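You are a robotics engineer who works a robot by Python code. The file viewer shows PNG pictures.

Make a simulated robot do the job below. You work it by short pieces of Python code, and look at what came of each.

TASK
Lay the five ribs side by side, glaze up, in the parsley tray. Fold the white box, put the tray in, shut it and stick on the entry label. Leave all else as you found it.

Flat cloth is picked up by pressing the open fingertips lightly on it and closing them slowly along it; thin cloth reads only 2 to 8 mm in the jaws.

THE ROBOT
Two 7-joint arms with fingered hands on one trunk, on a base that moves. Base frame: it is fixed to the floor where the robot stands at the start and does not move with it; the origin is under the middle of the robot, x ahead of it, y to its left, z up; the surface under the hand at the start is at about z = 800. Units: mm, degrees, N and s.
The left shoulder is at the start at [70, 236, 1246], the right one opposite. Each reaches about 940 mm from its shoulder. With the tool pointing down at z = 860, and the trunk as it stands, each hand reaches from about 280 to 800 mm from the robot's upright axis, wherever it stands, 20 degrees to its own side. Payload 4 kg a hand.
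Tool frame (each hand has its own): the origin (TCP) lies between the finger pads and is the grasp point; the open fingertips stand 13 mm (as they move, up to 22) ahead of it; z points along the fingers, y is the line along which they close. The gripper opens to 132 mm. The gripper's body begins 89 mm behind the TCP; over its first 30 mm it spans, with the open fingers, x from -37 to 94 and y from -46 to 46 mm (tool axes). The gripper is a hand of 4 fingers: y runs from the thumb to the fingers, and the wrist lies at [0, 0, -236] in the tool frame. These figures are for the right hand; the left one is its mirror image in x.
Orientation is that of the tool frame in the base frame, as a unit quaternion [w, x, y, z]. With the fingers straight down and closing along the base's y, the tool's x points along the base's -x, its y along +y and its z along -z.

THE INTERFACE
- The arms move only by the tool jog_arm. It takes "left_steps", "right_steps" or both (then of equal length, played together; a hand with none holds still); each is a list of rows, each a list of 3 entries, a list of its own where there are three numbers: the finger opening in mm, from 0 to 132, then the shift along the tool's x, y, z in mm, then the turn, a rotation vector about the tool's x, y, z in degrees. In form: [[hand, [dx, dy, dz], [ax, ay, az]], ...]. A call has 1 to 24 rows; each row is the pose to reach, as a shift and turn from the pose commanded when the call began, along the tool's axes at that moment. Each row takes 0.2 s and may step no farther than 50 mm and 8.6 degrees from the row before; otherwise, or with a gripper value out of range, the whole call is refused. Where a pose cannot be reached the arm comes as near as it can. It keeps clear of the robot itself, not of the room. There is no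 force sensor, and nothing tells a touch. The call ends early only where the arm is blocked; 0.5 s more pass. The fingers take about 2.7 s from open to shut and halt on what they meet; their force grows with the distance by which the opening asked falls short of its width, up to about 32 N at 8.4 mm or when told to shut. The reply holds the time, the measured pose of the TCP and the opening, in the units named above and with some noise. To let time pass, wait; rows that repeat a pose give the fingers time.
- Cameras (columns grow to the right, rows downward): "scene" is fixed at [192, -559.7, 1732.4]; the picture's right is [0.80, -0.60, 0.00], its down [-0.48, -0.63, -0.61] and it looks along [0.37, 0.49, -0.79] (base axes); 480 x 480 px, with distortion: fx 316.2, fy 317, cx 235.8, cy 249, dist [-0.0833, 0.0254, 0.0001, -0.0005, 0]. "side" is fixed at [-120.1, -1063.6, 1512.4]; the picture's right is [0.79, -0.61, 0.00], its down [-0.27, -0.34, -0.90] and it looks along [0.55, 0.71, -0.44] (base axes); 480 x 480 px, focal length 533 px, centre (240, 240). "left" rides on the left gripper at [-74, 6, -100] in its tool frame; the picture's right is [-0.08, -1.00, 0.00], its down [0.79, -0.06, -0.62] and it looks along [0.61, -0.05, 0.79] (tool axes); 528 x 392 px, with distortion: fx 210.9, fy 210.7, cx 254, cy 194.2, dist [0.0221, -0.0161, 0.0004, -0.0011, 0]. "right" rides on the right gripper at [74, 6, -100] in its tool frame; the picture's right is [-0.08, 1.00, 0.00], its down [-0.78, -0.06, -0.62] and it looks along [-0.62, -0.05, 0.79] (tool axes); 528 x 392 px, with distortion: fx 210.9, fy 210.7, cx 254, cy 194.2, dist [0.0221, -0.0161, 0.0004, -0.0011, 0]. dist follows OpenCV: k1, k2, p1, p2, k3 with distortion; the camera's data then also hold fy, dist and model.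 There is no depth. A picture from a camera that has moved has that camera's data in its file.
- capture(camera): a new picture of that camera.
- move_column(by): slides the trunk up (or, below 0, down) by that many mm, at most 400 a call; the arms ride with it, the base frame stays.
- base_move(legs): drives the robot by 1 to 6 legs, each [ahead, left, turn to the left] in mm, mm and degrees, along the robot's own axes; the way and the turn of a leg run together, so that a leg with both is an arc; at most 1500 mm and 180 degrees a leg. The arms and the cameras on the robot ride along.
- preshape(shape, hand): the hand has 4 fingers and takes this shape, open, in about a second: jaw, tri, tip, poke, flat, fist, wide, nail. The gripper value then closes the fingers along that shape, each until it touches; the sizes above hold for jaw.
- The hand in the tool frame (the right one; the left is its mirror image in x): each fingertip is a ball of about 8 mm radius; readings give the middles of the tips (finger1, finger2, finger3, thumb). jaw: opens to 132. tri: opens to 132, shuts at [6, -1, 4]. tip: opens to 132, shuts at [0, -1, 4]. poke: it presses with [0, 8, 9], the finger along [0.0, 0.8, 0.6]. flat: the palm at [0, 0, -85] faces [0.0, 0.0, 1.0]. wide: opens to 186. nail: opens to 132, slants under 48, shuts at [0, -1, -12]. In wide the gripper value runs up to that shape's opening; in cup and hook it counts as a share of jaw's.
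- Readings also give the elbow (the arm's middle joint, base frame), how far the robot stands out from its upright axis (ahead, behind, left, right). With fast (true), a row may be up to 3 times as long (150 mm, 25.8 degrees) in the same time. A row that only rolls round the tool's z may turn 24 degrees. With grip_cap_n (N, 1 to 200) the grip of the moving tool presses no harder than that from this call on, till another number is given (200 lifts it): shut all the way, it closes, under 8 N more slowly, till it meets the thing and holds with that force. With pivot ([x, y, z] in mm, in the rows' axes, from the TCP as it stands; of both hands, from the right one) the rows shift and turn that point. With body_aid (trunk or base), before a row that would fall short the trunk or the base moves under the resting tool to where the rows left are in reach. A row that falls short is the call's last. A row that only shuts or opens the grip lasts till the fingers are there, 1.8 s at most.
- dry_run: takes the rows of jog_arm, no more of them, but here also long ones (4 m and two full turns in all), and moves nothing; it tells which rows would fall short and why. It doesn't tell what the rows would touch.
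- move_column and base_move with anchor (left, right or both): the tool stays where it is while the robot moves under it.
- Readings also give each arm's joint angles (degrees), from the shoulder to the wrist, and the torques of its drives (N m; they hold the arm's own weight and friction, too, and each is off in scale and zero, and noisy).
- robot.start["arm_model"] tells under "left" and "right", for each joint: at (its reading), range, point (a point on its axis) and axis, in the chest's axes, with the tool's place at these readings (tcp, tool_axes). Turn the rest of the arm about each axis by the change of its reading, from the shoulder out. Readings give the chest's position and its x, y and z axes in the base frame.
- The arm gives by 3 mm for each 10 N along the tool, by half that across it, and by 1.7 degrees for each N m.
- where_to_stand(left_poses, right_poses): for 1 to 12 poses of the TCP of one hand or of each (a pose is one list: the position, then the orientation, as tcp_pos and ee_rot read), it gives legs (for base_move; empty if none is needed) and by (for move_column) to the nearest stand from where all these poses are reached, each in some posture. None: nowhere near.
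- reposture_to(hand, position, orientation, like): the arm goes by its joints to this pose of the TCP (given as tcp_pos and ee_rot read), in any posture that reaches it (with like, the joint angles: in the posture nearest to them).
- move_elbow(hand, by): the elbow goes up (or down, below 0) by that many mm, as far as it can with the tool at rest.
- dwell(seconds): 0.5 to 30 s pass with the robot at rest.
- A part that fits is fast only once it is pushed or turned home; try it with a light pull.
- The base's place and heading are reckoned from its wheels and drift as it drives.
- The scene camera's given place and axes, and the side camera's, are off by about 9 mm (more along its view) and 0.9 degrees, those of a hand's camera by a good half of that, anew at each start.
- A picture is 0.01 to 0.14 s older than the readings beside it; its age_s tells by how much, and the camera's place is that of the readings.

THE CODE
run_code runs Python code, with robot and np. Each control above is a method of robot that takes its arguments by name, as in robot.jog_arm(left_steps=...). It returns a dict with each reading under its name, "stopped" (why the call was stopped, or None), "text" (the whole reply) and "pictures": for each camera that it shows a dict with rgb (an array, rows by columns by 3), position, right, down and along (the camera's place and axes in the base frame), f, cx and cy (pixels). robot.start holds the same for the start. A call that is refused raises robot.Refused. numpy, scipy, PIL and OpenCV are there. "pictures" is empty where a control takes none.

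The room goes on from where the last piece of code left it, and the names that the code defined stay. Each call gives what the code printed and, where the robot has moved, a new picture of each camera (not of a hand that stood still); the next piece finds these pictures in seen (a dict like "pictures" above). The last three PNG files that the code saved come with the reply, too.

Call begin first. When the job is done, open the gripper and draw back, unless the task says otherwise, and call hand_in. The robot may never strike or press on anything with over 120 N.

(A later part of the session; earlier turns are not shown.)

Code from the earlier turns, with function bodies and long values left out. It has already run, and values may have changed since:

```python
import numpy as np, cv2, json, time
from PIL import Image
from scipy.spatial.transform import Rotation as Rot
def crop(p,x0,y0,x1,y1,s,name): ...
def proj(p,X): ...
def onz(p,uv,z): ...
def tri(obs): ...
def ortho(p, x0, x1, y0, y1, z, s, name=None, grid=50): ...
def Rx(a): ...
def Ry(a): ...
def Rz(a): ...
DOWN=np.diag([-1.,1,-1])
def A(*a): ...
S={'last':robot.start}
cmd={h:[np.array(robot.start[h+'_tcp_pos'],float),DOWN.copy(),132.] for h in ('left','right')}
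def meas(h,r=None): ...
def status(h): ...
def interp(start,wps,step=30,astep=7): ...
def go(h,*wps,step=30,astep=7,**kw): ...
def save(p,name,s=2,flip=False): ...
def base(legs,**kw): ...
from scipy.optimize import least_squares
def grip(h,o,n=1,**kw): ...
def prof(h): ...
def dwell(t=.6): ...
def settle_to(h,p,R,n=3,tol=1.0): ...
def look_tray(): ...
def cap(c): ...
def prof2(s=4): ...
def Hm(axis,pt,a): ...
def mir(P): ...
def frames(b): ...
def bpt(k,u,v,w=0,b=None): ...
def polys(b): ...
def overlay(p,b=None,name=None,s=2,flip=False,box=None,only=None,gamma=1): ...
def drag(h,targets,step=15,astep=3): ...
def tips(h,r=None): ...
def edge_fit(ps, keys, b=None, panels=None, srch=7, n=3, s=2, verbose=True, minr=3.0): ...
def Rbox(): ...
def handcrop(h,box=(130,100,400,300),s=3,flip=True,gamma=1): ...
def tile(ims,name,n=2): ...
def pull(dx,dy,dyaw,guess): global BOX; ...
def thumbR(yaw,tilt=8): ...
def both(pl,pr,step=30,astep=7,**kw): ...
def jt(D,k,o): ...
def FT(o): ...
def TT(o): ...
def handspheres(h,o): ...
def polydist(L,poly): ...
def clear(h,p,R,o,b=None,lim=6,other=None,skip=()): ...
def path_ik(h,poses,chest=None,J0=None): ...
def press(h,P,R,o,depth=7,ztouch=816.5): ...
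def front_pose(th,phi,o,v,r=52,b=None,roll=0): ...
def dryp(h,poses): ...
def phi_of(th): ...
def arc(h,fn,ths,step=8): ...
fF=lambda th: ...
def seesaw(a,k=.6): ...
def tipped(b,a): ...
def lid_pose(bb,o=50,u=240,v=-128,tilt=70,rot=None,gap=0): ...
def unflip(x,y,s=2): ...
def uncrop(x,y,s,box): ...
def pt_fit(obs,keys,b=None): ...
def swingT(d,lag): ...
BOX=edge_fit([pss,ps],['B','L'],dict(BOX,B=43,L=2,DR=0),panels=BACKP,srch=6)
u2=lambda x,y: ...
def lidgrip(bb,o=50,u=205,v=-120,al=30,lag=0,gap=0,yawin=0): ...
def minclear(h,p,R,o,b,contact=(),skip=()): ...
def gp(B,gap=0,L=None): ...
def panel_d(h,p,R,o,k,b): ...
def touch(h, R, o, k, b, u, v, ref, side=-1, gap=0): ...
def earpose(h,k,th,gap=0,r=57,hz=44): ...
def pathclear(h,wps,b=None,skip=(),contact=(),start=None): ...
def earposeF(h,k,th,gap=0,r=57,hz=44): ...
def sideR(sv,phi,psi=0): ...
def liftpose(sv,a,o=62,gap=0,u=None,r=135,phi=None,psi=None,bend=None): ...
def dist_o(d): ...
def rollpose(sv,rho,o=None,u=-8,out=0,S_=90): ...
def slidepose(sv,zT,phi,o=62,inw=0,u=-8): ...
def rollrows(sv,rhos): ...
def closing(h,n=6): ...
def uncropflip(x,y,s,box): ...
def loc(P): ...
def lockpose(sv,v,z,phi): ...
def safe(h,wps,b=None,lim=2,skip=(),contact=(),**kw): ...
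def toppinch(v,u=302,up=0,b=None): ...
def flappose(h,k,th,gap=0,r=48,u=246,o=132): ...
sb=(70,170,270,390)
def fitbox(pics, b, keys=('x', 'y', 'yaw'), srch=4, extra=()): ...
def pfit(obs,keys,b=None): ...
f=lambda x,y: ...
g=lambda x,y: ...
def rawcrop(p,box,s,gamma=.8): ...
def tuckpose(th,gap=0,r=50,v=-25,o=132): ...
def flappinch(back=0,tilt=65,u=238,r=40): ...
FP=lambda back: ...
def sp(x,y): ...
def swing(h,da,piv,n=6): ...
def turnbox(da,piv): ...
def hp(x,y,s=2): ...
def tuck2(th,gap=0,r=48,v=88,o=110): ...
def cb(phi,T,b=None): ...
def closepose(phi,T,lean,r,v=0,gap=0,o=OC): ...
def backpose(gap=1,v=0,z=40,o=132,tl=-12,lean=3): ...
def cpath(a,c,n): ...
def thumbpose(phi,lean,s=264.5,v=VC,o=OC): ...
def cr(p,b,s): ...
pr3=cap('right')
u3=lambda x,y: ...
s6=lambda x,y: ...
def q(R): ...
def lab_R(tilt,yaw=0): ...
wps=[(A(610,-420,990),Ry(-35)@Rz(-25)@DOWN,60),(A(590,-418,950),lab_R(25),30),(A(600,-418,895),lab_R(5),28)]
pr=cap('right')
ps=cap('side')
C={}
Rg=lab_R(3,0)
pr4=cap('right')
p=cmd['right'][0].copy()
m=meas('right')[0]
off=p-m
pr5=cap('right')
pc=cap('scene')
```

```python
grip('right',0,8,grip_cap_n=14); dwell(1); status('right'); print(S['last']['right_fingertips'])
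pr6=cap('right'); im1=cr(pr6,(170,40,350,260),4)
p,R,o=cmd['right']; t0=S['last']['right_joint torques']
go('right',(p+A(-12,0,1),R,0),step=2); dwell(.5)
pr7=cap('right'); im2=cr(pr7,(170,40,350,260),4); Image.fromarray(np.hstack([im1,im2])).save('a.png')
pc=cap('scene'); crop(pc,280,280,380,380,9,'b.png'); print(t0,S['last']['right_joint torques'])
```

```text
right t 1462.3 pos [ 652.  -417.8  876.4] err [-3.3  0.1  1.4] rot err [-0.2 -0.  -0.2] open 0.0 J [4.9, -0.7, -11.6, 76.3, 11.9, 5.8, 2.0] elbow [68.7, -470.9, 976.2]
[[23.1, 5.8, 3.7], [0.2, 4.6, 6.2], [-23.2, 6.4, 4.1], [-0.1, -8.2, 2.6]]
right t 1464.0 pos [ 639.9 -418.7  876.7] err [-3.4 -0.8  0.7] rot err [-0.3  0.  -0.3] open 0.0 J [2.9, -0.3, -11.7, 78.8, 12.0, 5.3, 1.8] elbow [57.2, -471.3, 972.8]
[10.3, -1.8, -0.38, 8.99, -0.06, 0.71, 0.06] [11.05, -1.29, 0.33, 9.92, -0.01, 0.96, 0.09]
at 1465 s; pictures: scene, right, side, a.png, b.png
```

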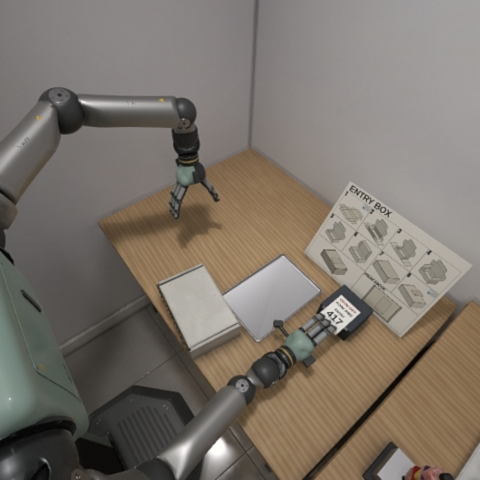

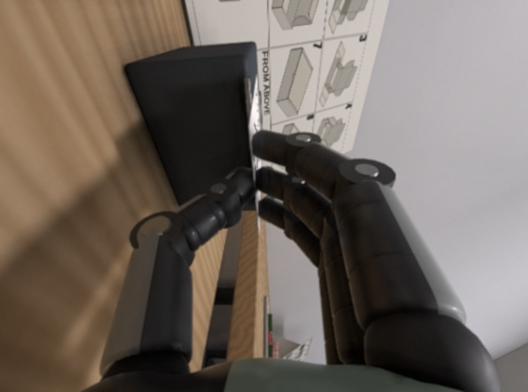

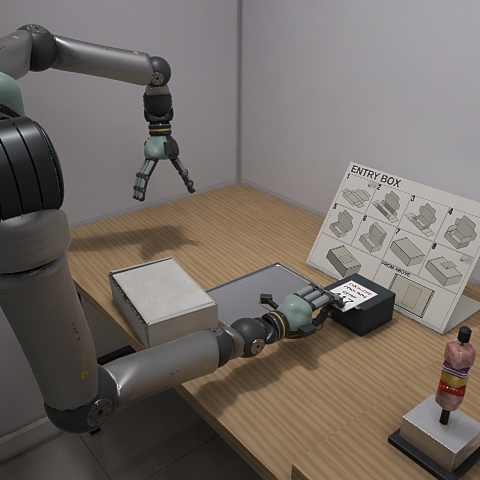

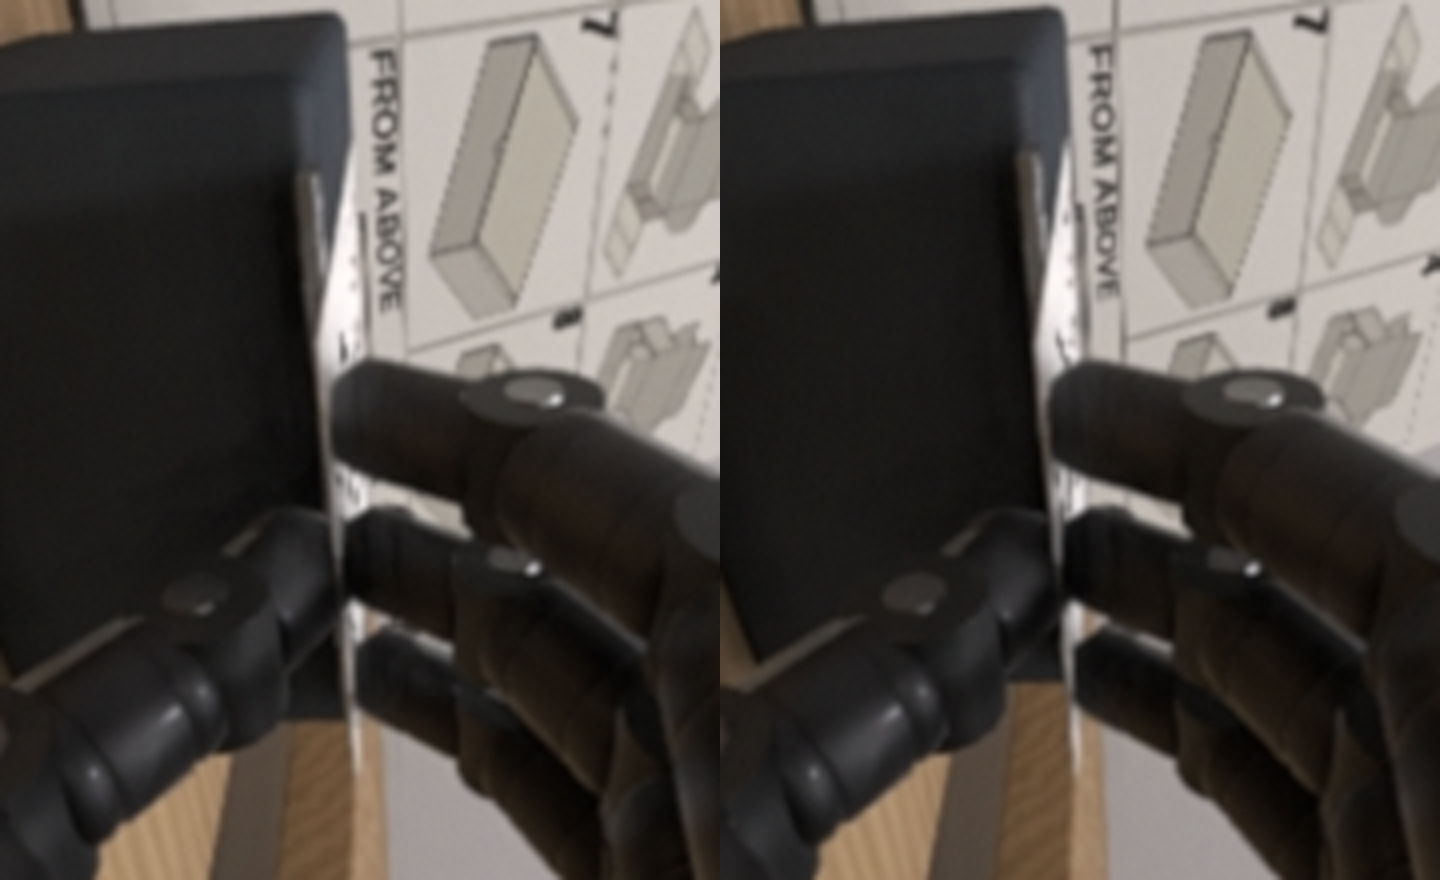

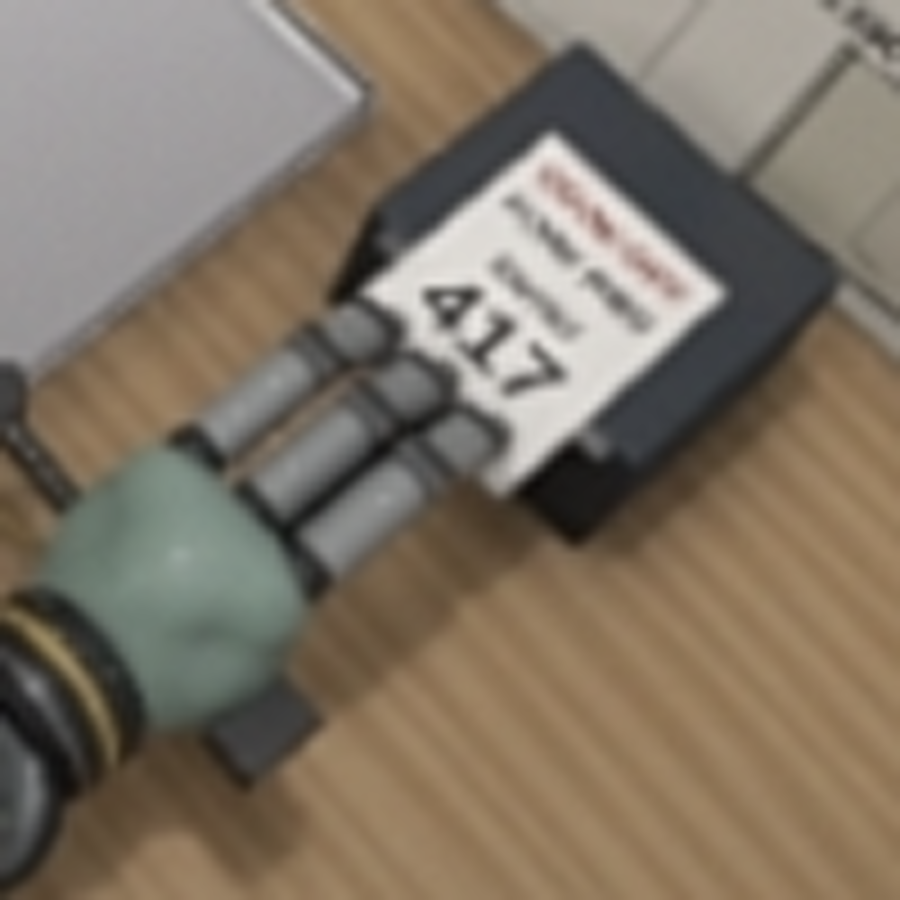

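```python
p,R,o=cmd['right']
go('right',(p+A(-40,0,5),R,0),step=6); 
pr7=cap('right'); im1=cr(pr7,(170,40,350,260),4)
go('right',(p+A(-95,0,15),R,0),(p+A(-100,0,70),R,0),step=10); dwell(.7)
pr8=cap('right'); im2=cr(pr8,(170,40,350,260),4); Image.fromarray(np.hstack([im1,im2])).save('a.png')
pc=cap('scene'); crop(pc,255,270,380,380,8,'b.png'); ps=cap('side'); crop(ps,230,220,410,350,6,'c.png')
```

```text
right t 1466.3 pos [ 598.9 -417.4  882.6] err [-4.4  0.5  1.6] rot err [-0.3  0.  -0.3] open 0.0 J [-3.9, 0.4, -12.5, 87.0, 12.7, 4.1, 0.9] elbow [14.5, -479.8, 969.4]
right t 1469.2 pos [ 539.8 -418.8  947.8] err [-3.5 -0.9  1.8] rot err [-0.3  0.2 -0.2] open 0.0 J [-14.8, 1.9, -13.8, 107.8, 14.2, -5.4, -2.6] elbow [-53.0, -486.0, 974.1]
at 1470 s; pictures: scene, right, side, a.png, b.png, c.png
```

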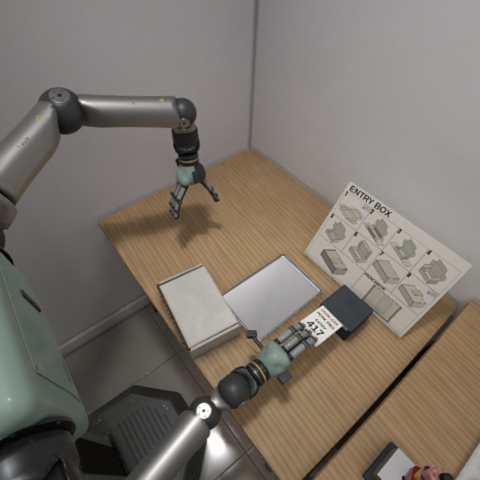

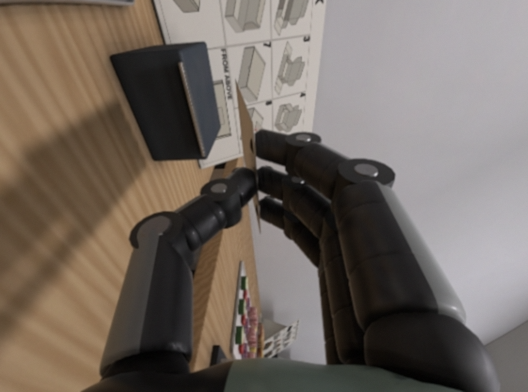

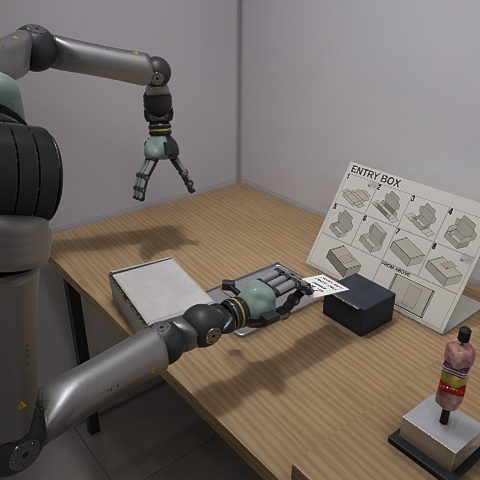

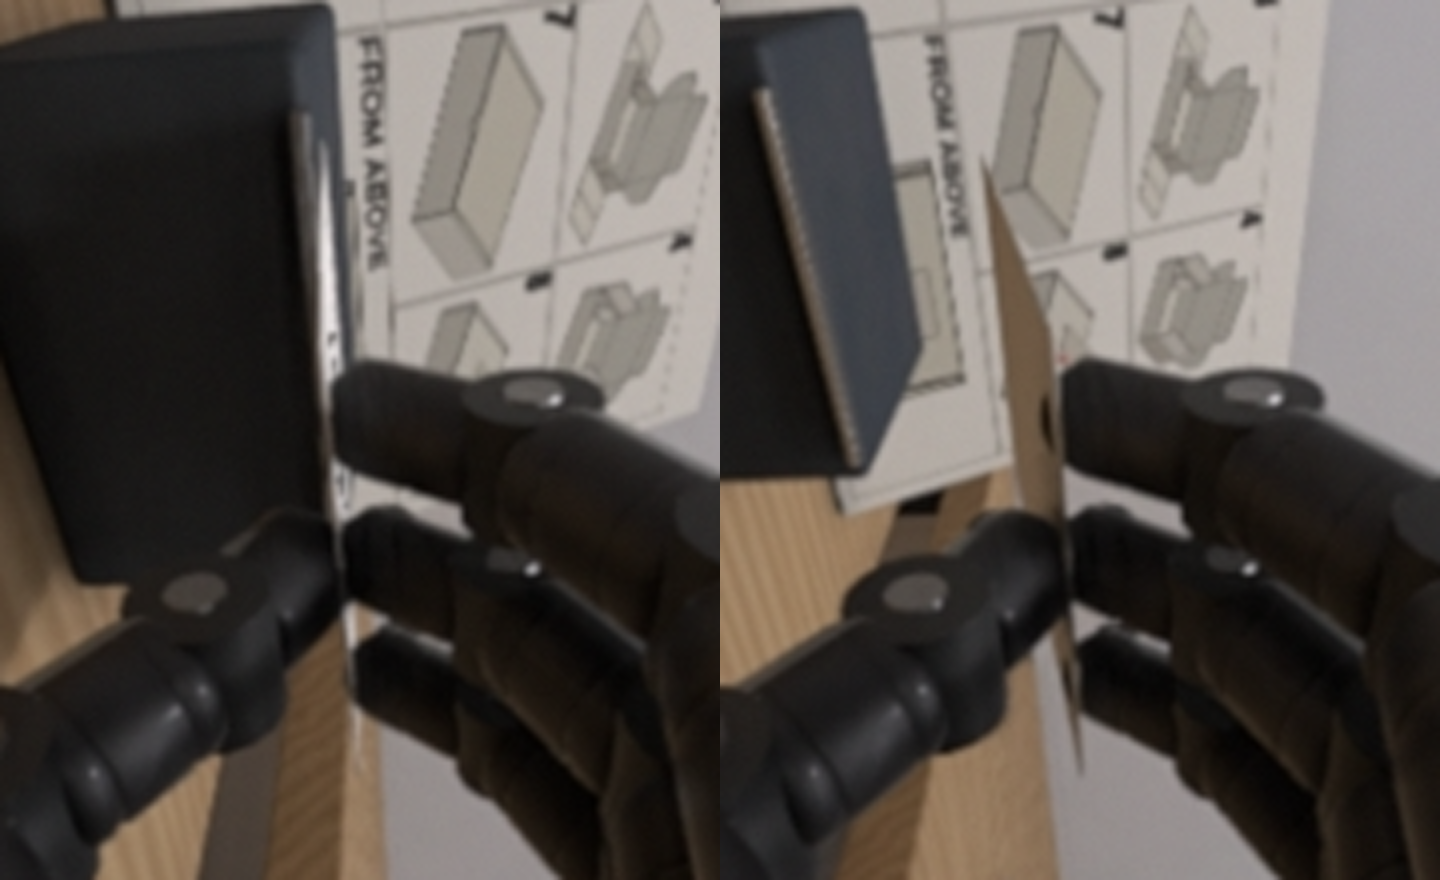

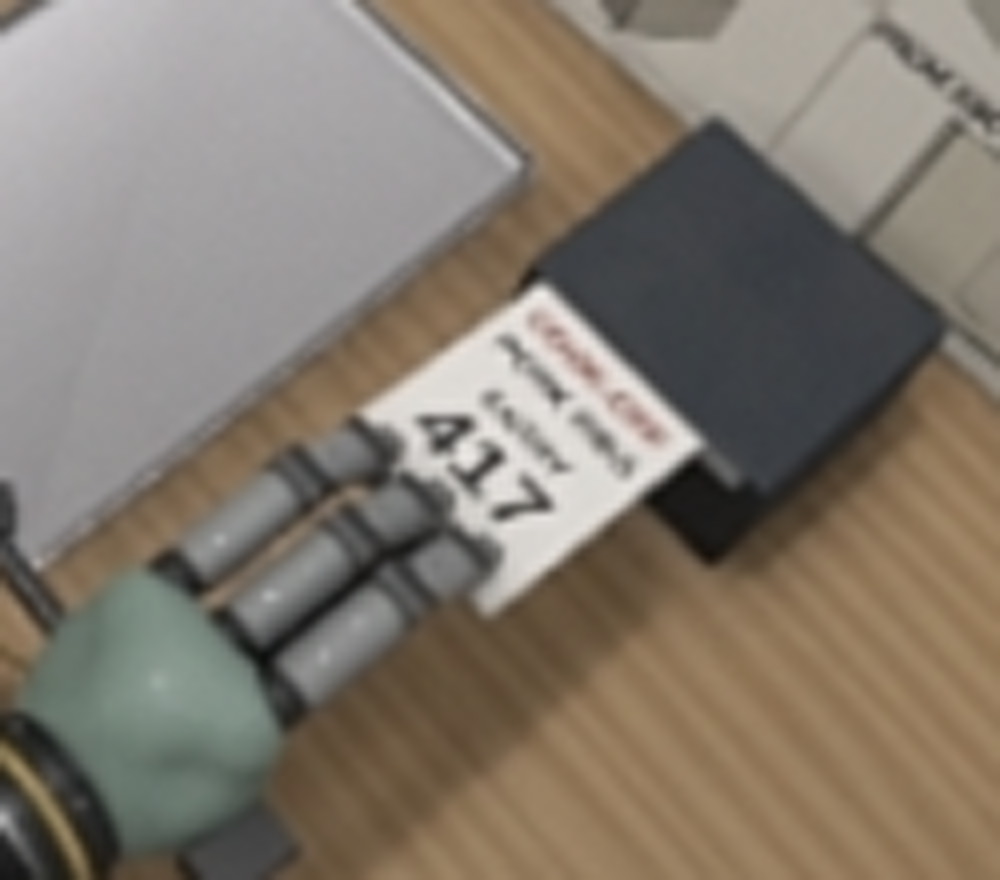

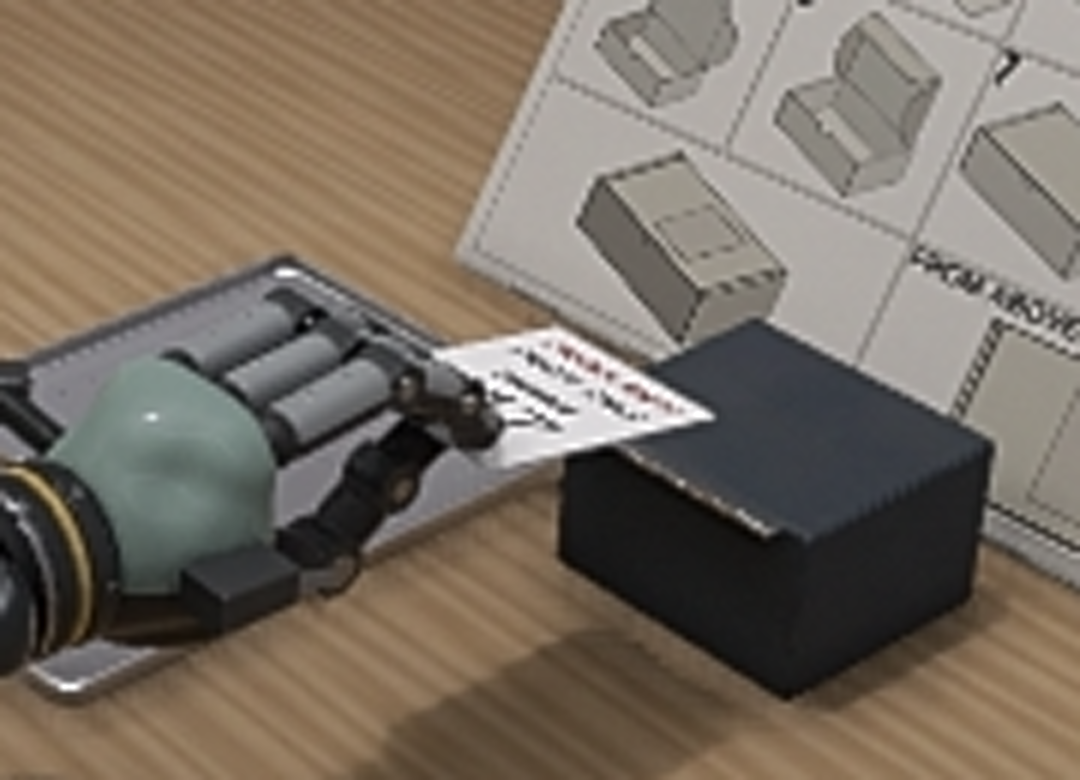

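```python
pt,Rt=meas('right')
c4=lambda x,y:A((x+.5)/4-.5+170,(y+.5)/4-.5+40)
c8=lambda x,y:A((x+.5)/8-.5+255,(y+.5)/8-.5+270)
c6=lambda x,y:A((x+.5)/6-.5+230,(y+.5)/6-.5+220)
LK={'FL':A(116,38.5,0),'FR':A(116,-38.5,0),'NL':A(0,38.5,0),'NR':A(0,-38.5,0)}
def labT(v): # label frame in the tool frame: x along the label, y left, z up
    return Rot.from_rotvec(np.radians(v[3:6])).as_matrix()@np.array([[0,1,0],[0,0,1],[1,0,0.]]),A(*v[:3])
ob=[(pr8,'FL',c4(262,153),0),(pr8,'NL',c4(330,325),0),(pr8,'NR',c4(362,775),0),(pc,'FL',c8(542,282),1),(pc,'FR',c8(706,441),1),(pc,'NR',c8(487,615),1),(ps,'FL',c6(555,328),1),(ps,'FR',c6(716,416),1),(ps,'NR',c6(505,466),1)]
def rs(v):
    R,t=labT(v); return np.r_[np.concatenate([np.ravel(proj(p,pt+Rt@(t+R@LK[k])+f*v[6:9]))-uv for p,k,uv,f in ob]),v[6:9]*.05]
so=least_squares(rs,np.r_[0,-1,-7,11,0,0,0,0,0]); LV=so.x; print(LV.round(1),so.fun.round(1))
RL,tL=labT(LV); print({k:(tL+RL@x).round(1) for k,x in LK.items()})
wl=[(A(520,120,1020),Ry(10)@Rz(10)@DOWN,132)]
dryp('left',[w[:2] for w in wl]); print(path_ik('left',[w[:2] for w in interp(cmd['left'],wl,30,7)])[2][-1])
```

```text
[-2.8  4.3 -5.2  8.   0.3  0.6 -1.2 -0.4 -3.7] [-0.4 -0.6  0.1  0.5  0.2 -0.2  0.4 -0.4  0.1 -0.1  0.2  0.1  1.1 -0.2
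  0.8  0.1 -2.2  0.4 -0.1 -0.  -0.2]
{'FL': array([ 36.5, -11.5, 109.4]), 'FR': array([-40.5, -12.3, 109.8]), 'NL': array([35.7,  4.7, -5.5]), 'NR': array([-41.3,   3.9,  -5. ])}
every row is in reach
[ 113.60831917   32.55571901 -138.27474849   71.5291946   -71.96511665
   35.08915667 -137.46623474]
at 1470 s; pictures: scene, side
```

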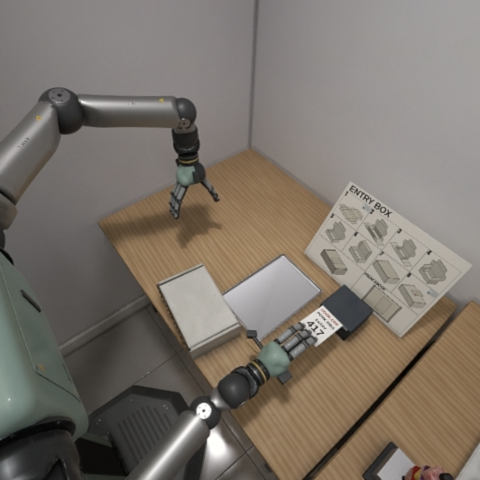

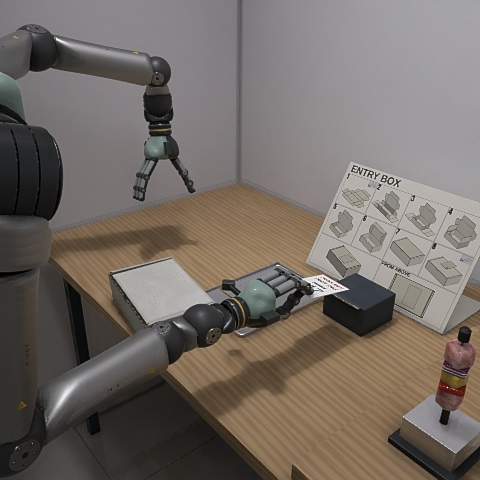

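```python
go('left',*wl); dwell(.5)
pl=cap('left'); save(pl,'a.png',2,True)
ortho(pl,-1300,100,-900,600,0,.6,'b.png',grid=200);
```

```text
left t 1473.1 pos [ 518.5  120.2 1020.5] err [-1.5  0.2  0.5] rot err [-0.1  0.2  0. ] open 132.1 J [113.5, 33.6, -137.1, 71.6, -73.2, 34.3, -138.3] elbow [295.2, 164.3, 1418.1]
at 1474 s; pictures: scene, left, side, a.png, b.png
```

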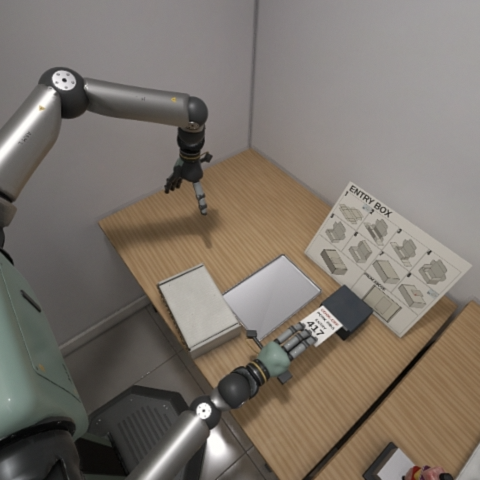

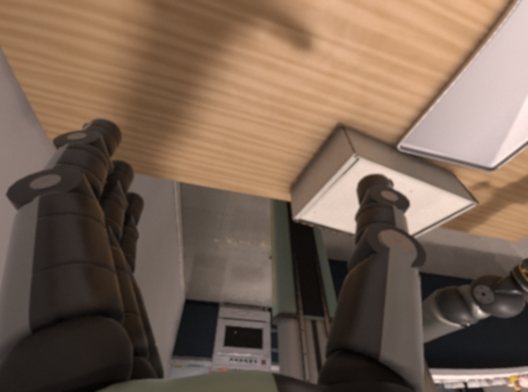

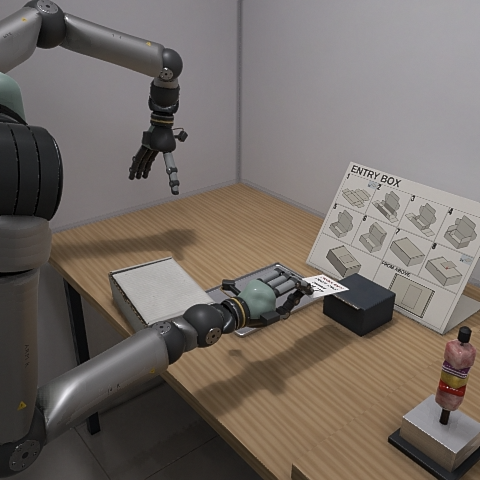

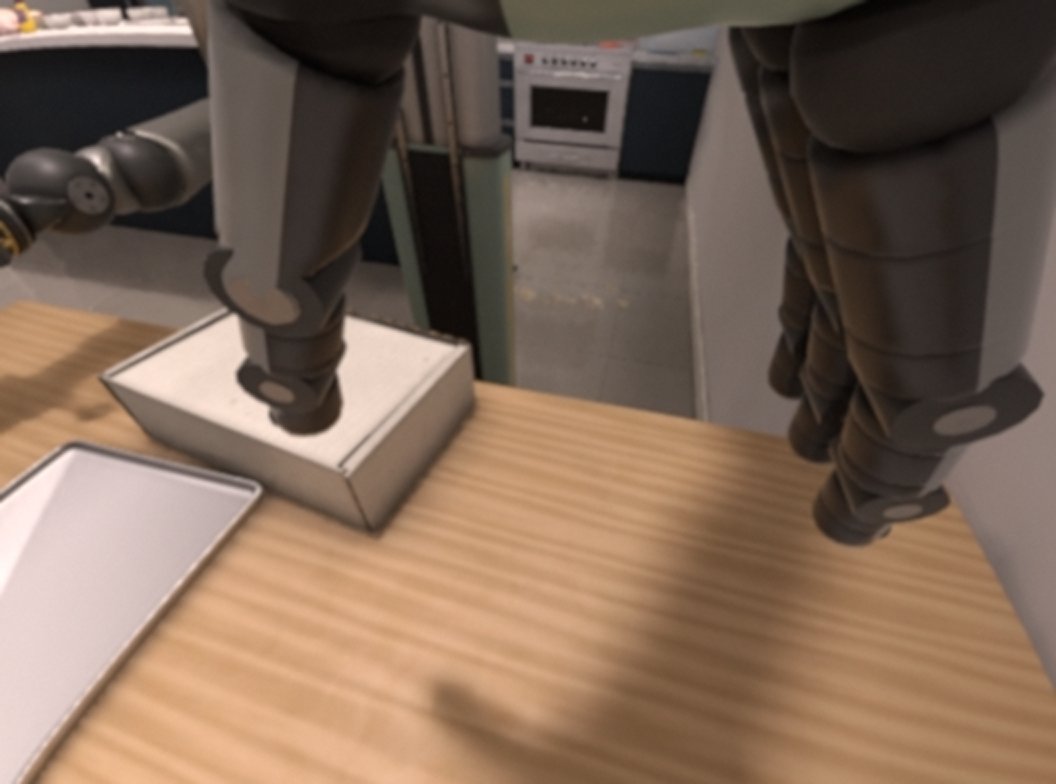

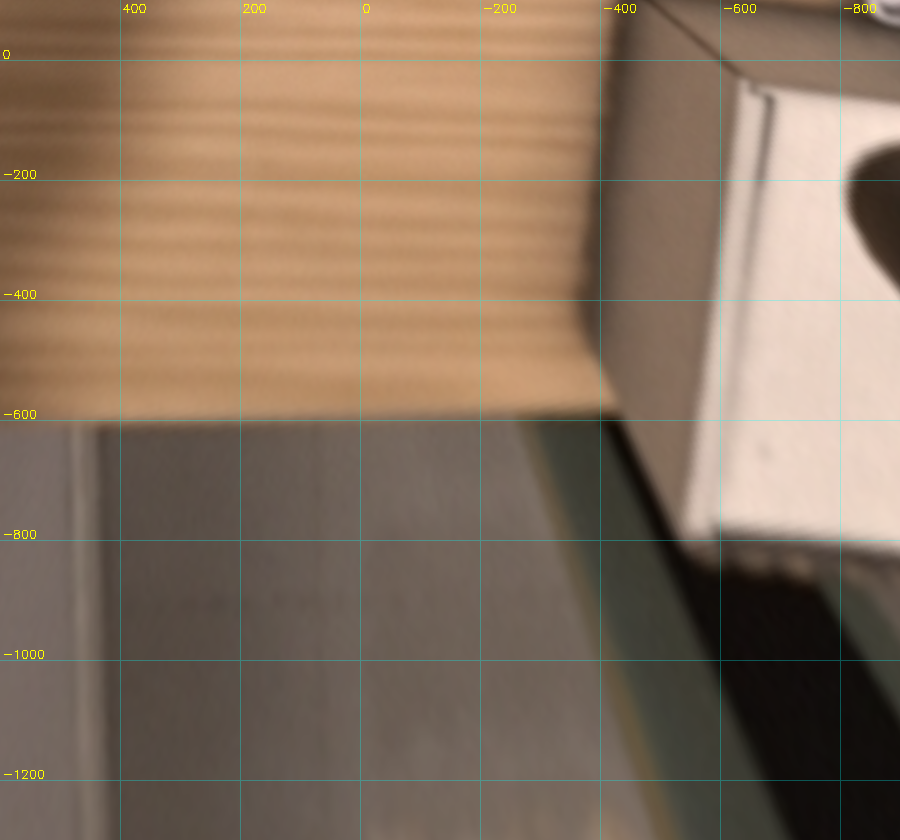

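```python
print(onz(pl,np.array([unflip(400,265),unflip(100,225)]),0).round(0))
p,R,o=cmd['right']
go('right',(p+A(0,0,55),R,0),step=15)
go('left',(A(520,20,1020),Rx(-15)@Rz(90)@DOWN,20))
base([[-160,120,0]])
status('left');status('right')
pl=cap('left'); ps=cap('side'); pc=cap('scene'); pr=cap('right')
overlay(pl,BOX,'a.png',2); overlay(pc,BOX,'b.png',5,box=(120,200,320,400)); overlay(ps,BOX,'c.png',5,box=sb)
```

```text
[[-1413. -1208.     0.]
 [-1332. -3279.     0.]]
right t 1474.7 pos [ 540.8 -417.5 1002.9] err [-2.5  0.4  1.9] rot err [-0.3  0.  -0.3] open 0.0 J [-14.4, 1.5, -14.2, 116.1, 14.9, -13.8, -5.2] elbow [-48.4, -484.3, 974.9]
left t 1478.2 pos [ 519.1   22.2 1020.1] err [-0.9  2.2  0.1] rot err [-0.   0.2 -0. ] open 19.9 J [102.9, 47.5, -109.2, 87.2, -70.9, 20.6, -48.5] elbow [263.7, 224.9, 1367.7]
[] None [-228.3, -126.1, 0.5] [646.0, 288.0, 552.0, 297.0]
left t 1480.4 pos [ 352.4  145.6 1020.2] err [0. 0. 0.] rot err [0. 0. 0.] open 19.9 J [102.9, 47.5, -109.1, 87.0, -70.9, 20.7, -48.6] elbow [90.1, 347.3, 1367.5]
right t 1480.4 pos [ 374.2 -292.7 1001. ] err [0. 0. 0.] rot err [0. 0. 0.] open 0.0 J [-14.3, 1.5, -14.2, 116.0, 14.9, -13.7, -5.1] elbow [-215.5, -362.3, 977.0]
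at 1480 s; pictures: scene, right, left, side, a.png, b.png, c.png
```

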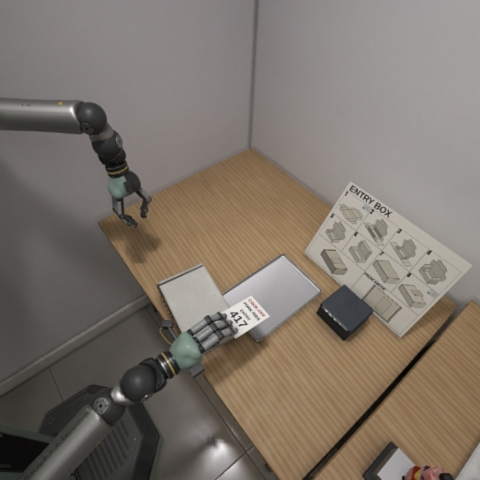

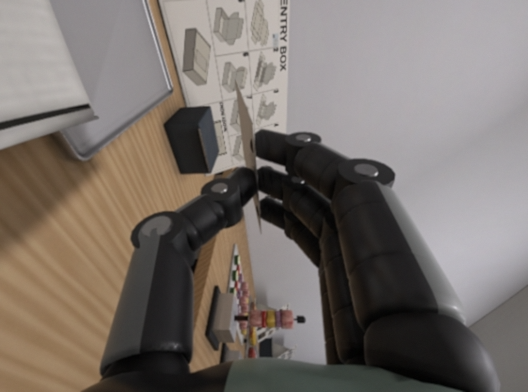

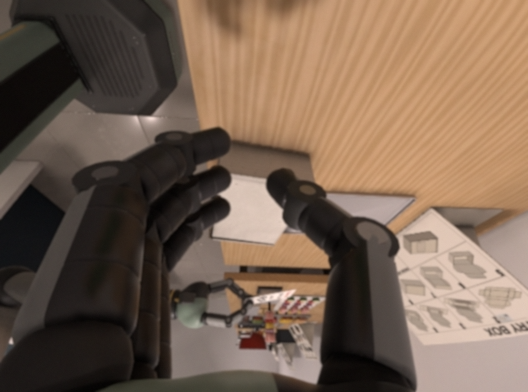

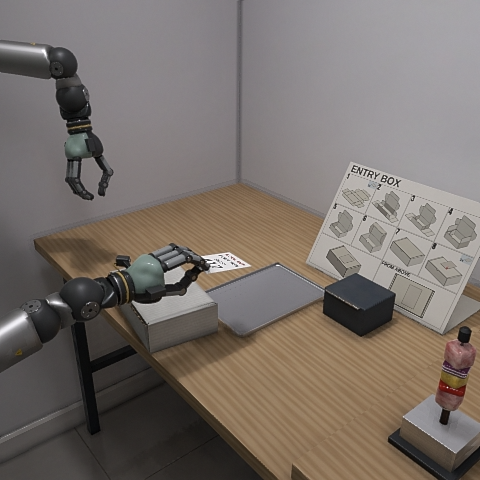

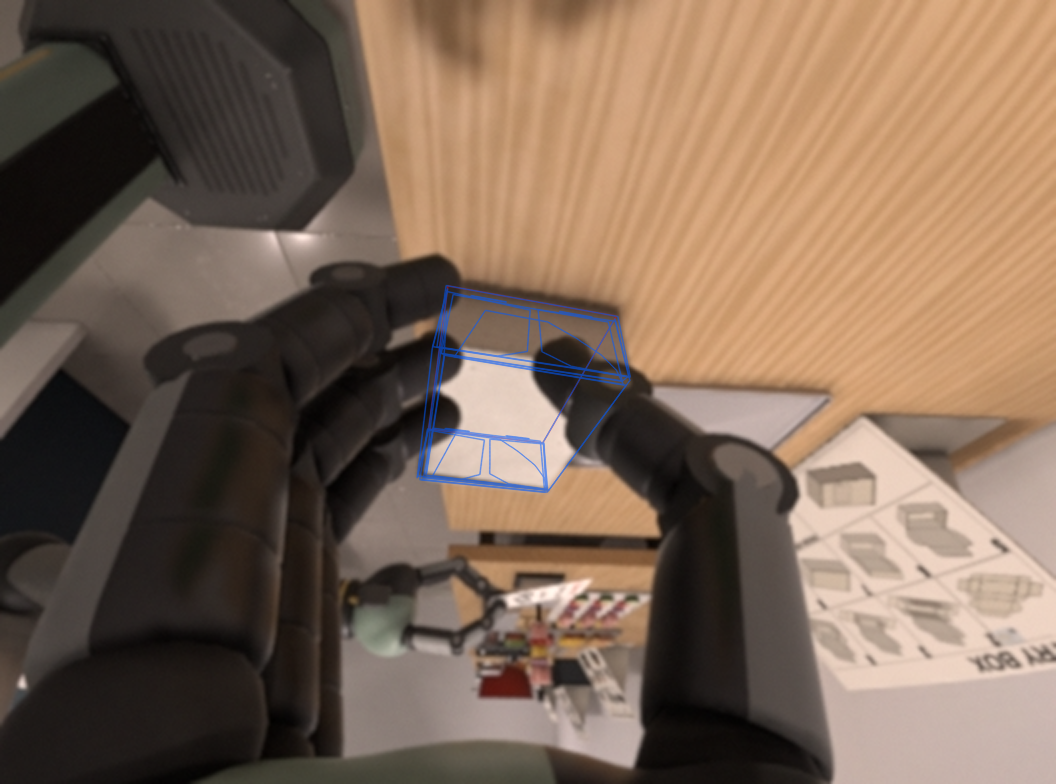

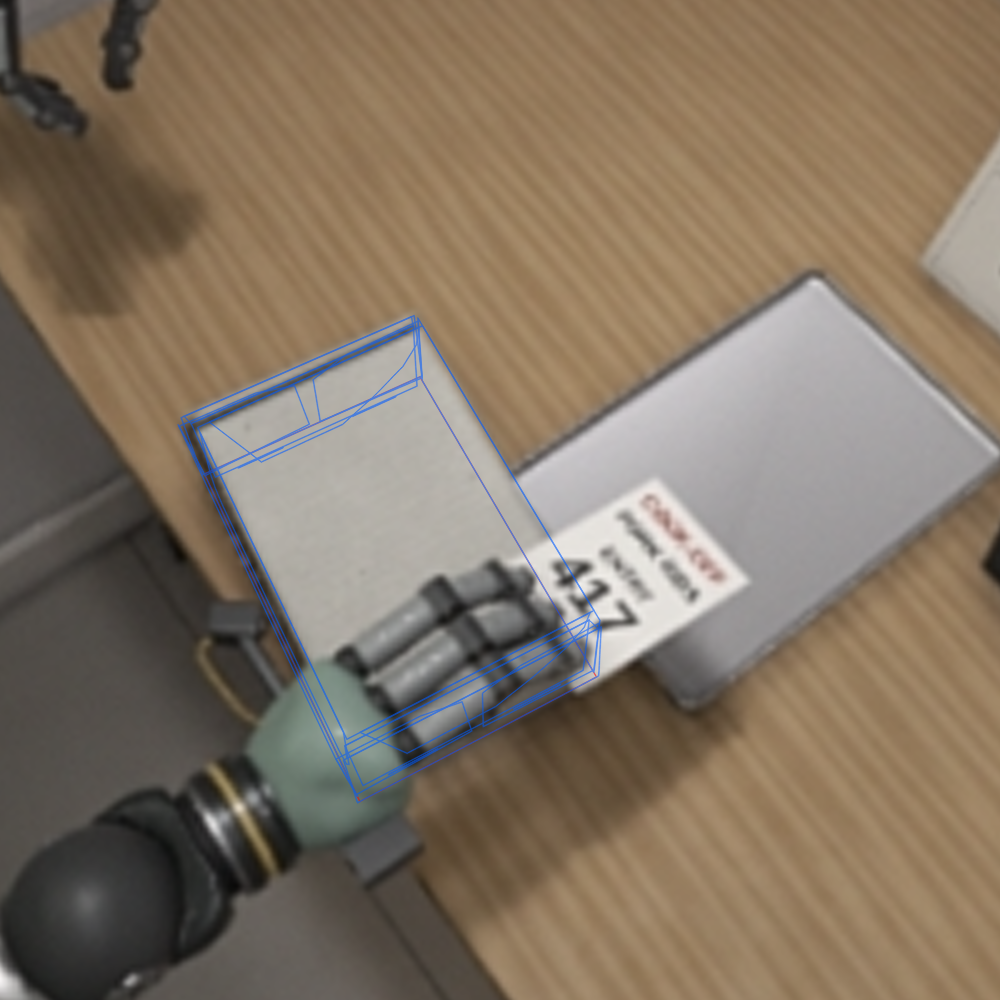

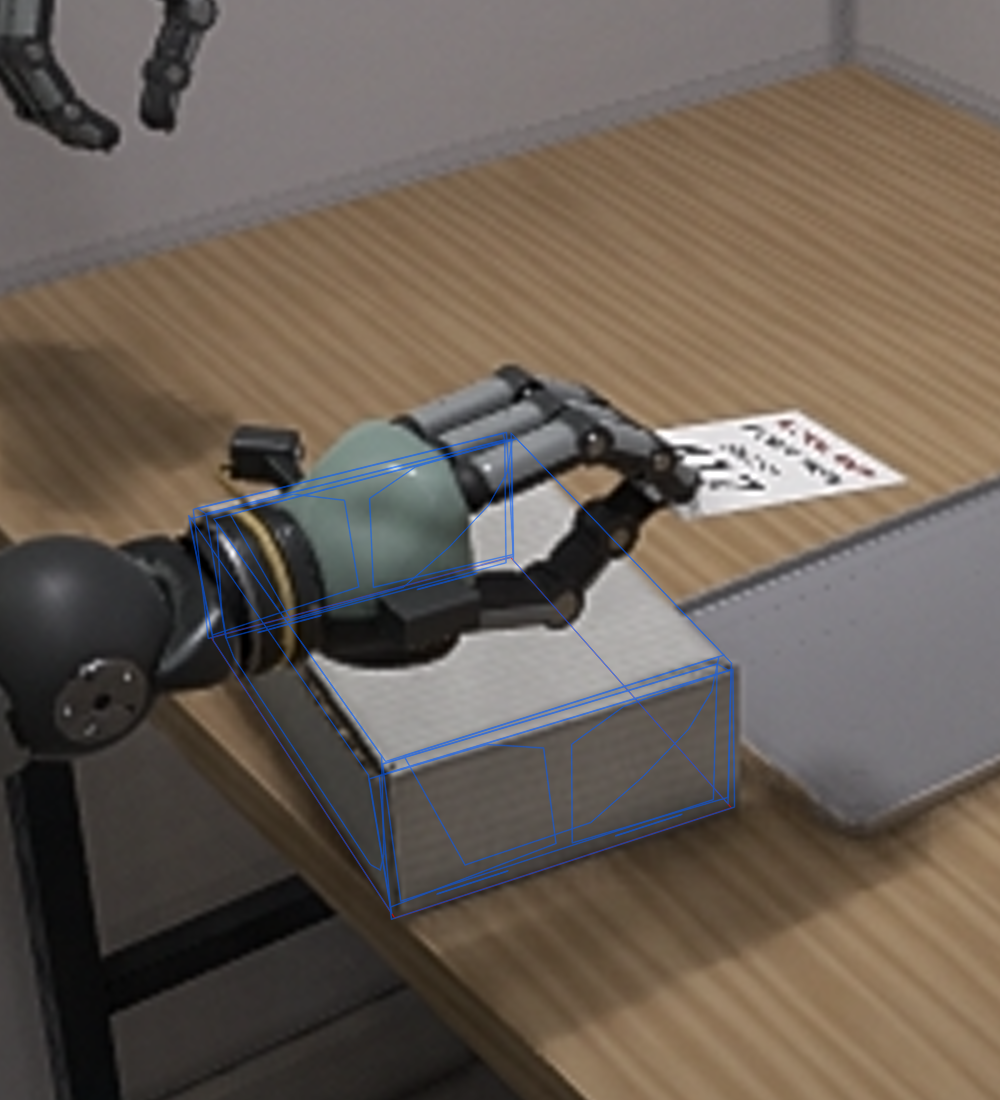

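```python
BOX['B']=87; BOX['L']=94
tLc=tL+A(0,-3.5,0)
def layR(th): return Rbox()@lab_R(th,0)
def laypose(th=15,gap=0,du=0,dv=0):
    R=layR(th); far=bpt('base',58.5+du,-19.7+dv,75+gap)
    return far-R@(tLc+RL@A(116,0,0)),R
print(bpt('L',180,0,-2)[2],bpt('L',300,0,-2)[2])
for th in (12,15,18):
    p,R=laypose(th); print(th,p.round(1),loc(p).round(1),clear('right',p,R,0,lim=15),clear('right',p+A(0,0,2),R,8,lim=15))
p,R=laypose(15,12)
wr=[(p+A(0,-20,50),R,0),(p,R,0)]
print(pathclear('right',wr)); dryp('right',[w[:2] for w in wr])
RH=Rbox()@Rx(-18)@Rz(90)@DOWN
def holdpose(u,v,w,o=0,R=RH):
    return bpt('base',u,v,w)-R@(FT(o)*A(0,1,1)+A(-23,0,0)),R
pH,_=holdpose(50,-20,90); print(pH,path_ik('left',[(pH+A(0,80,50),RH),(pH,RH)]),clear('left',pH,RH,0,lim=15,other=laypose(15)+(0,)))
safe('right',wr,lim=5,step=15)
go('left',(pH+A(10,110,70),RH,110)); dwell(.5)
pl=cap('left'); ps=cap('side'); pc=cap('scene'); pr=cap('right')
def drawq(im,p,Q,s,box=(0,0),col=(255,0,0)):
    im=np.ascontiguousarray(im); uv=(proj(p,np.array(Q))-A(*box[:2])+.5)*s-.5
    cv2.polylines(im,[(uv*8).astype(np.int32)],True,col,1,cv2.LINE_AA,3); return im
def tgt(): return [bpt('base',u,v,74.5) for u,v in ((59,18.8),(59,-58.2),(-57,-58.2),(-57,18.8))]
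def labq():
    pt,Rt=meas('right'); return [pt+Rt@(tLc+RL@LK[k]) for k in ('FL','FR','NR','NL')]
def show(p,s,box,name):
    im=overlay(p,BOX,None,s,box=box,only=('L',)); im=drawq(im,p,tgt(),s,box); im=drawq(im,p,labq(),s,box,(0,200,0)); Image.fromarray(im).save(name)
show(pl,2,(0,0,528,392),'a.png'); show(pc,8,(140,250,260,370),'b.png'); show(ps,8,(100,235,230,360),'c.png')
```

```text
877.4357921915633 875.3415034190893
12 [ 326.6 -149.9  914.9] [-45.5 -17.7 112.9] {'F': ('thmid', -1.0), 'L': ('thmid', 4.3), 'T': ('thmid', 4.8)} {'F': ('thmid', -0.3), 'L': ('thmid', 5.0), 'T': ('thmid', 5.5)}
15 [ 328.7 -150.2  920.3] [-43.4 -17.7 118.3] {'F': ('thmid', 5.3), 'L': ('thmid', 10.9), 'T': ('thmid', 11.1)} {'F': ('thmid', 6.4), 'L': ('thmid', 11.6), 'T': ('thmid', 12.1)}
18 [ 331.1 -150.6  925.5] [-41.  -17.7 123.5] {'F': ('thmid', 12.2)} {'F': ('thmid', 13.3)}
((16.3, 'F', 'thmid'), 19, 20, 'ik', np.float64(0.0), 'elbow y', -231)
every row is in reach
[ 428.99633238 -186.78827966  904.71862432] (np.float64(0.001), 122, array([[  91.82053999,    6.03368875, -111.35415622,   50.20009931,
         -62.27823673,   28.56438576,  -47.86076159],
       [  84.89402489,  -11.50945631, -119.45920991,   28.30813465,
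         -57.94742235,   35.90999502,  -47.02152939]])) {'L': ('f1tip', 6.7)}
right t 1483.9 pos [ 330.1 -149.9  935.1] err [1.4 0.3 2.8] rot err [ 0.2  0.1 -0.1] open 0.0 J [-7.5, -6.6, -44.8, 101.8, 55.3, -13.5, -15.0] elbow [-179.4, -298.6, 974.4]
left t 1488.0 pos [438.8 -77.9 975.7] err [-0.2 -1.1  1. ] rot err [ 0.1 -0.2  0.1] open 108.9 J [93.5, 9.7, -109.6, 51.8, -65.2, 28.4, -50.8] elbow [188.9, 143.7, 1331.0]
at 1489 s; pictures: scene, right, left, side, a.png, b.png, c.png
```

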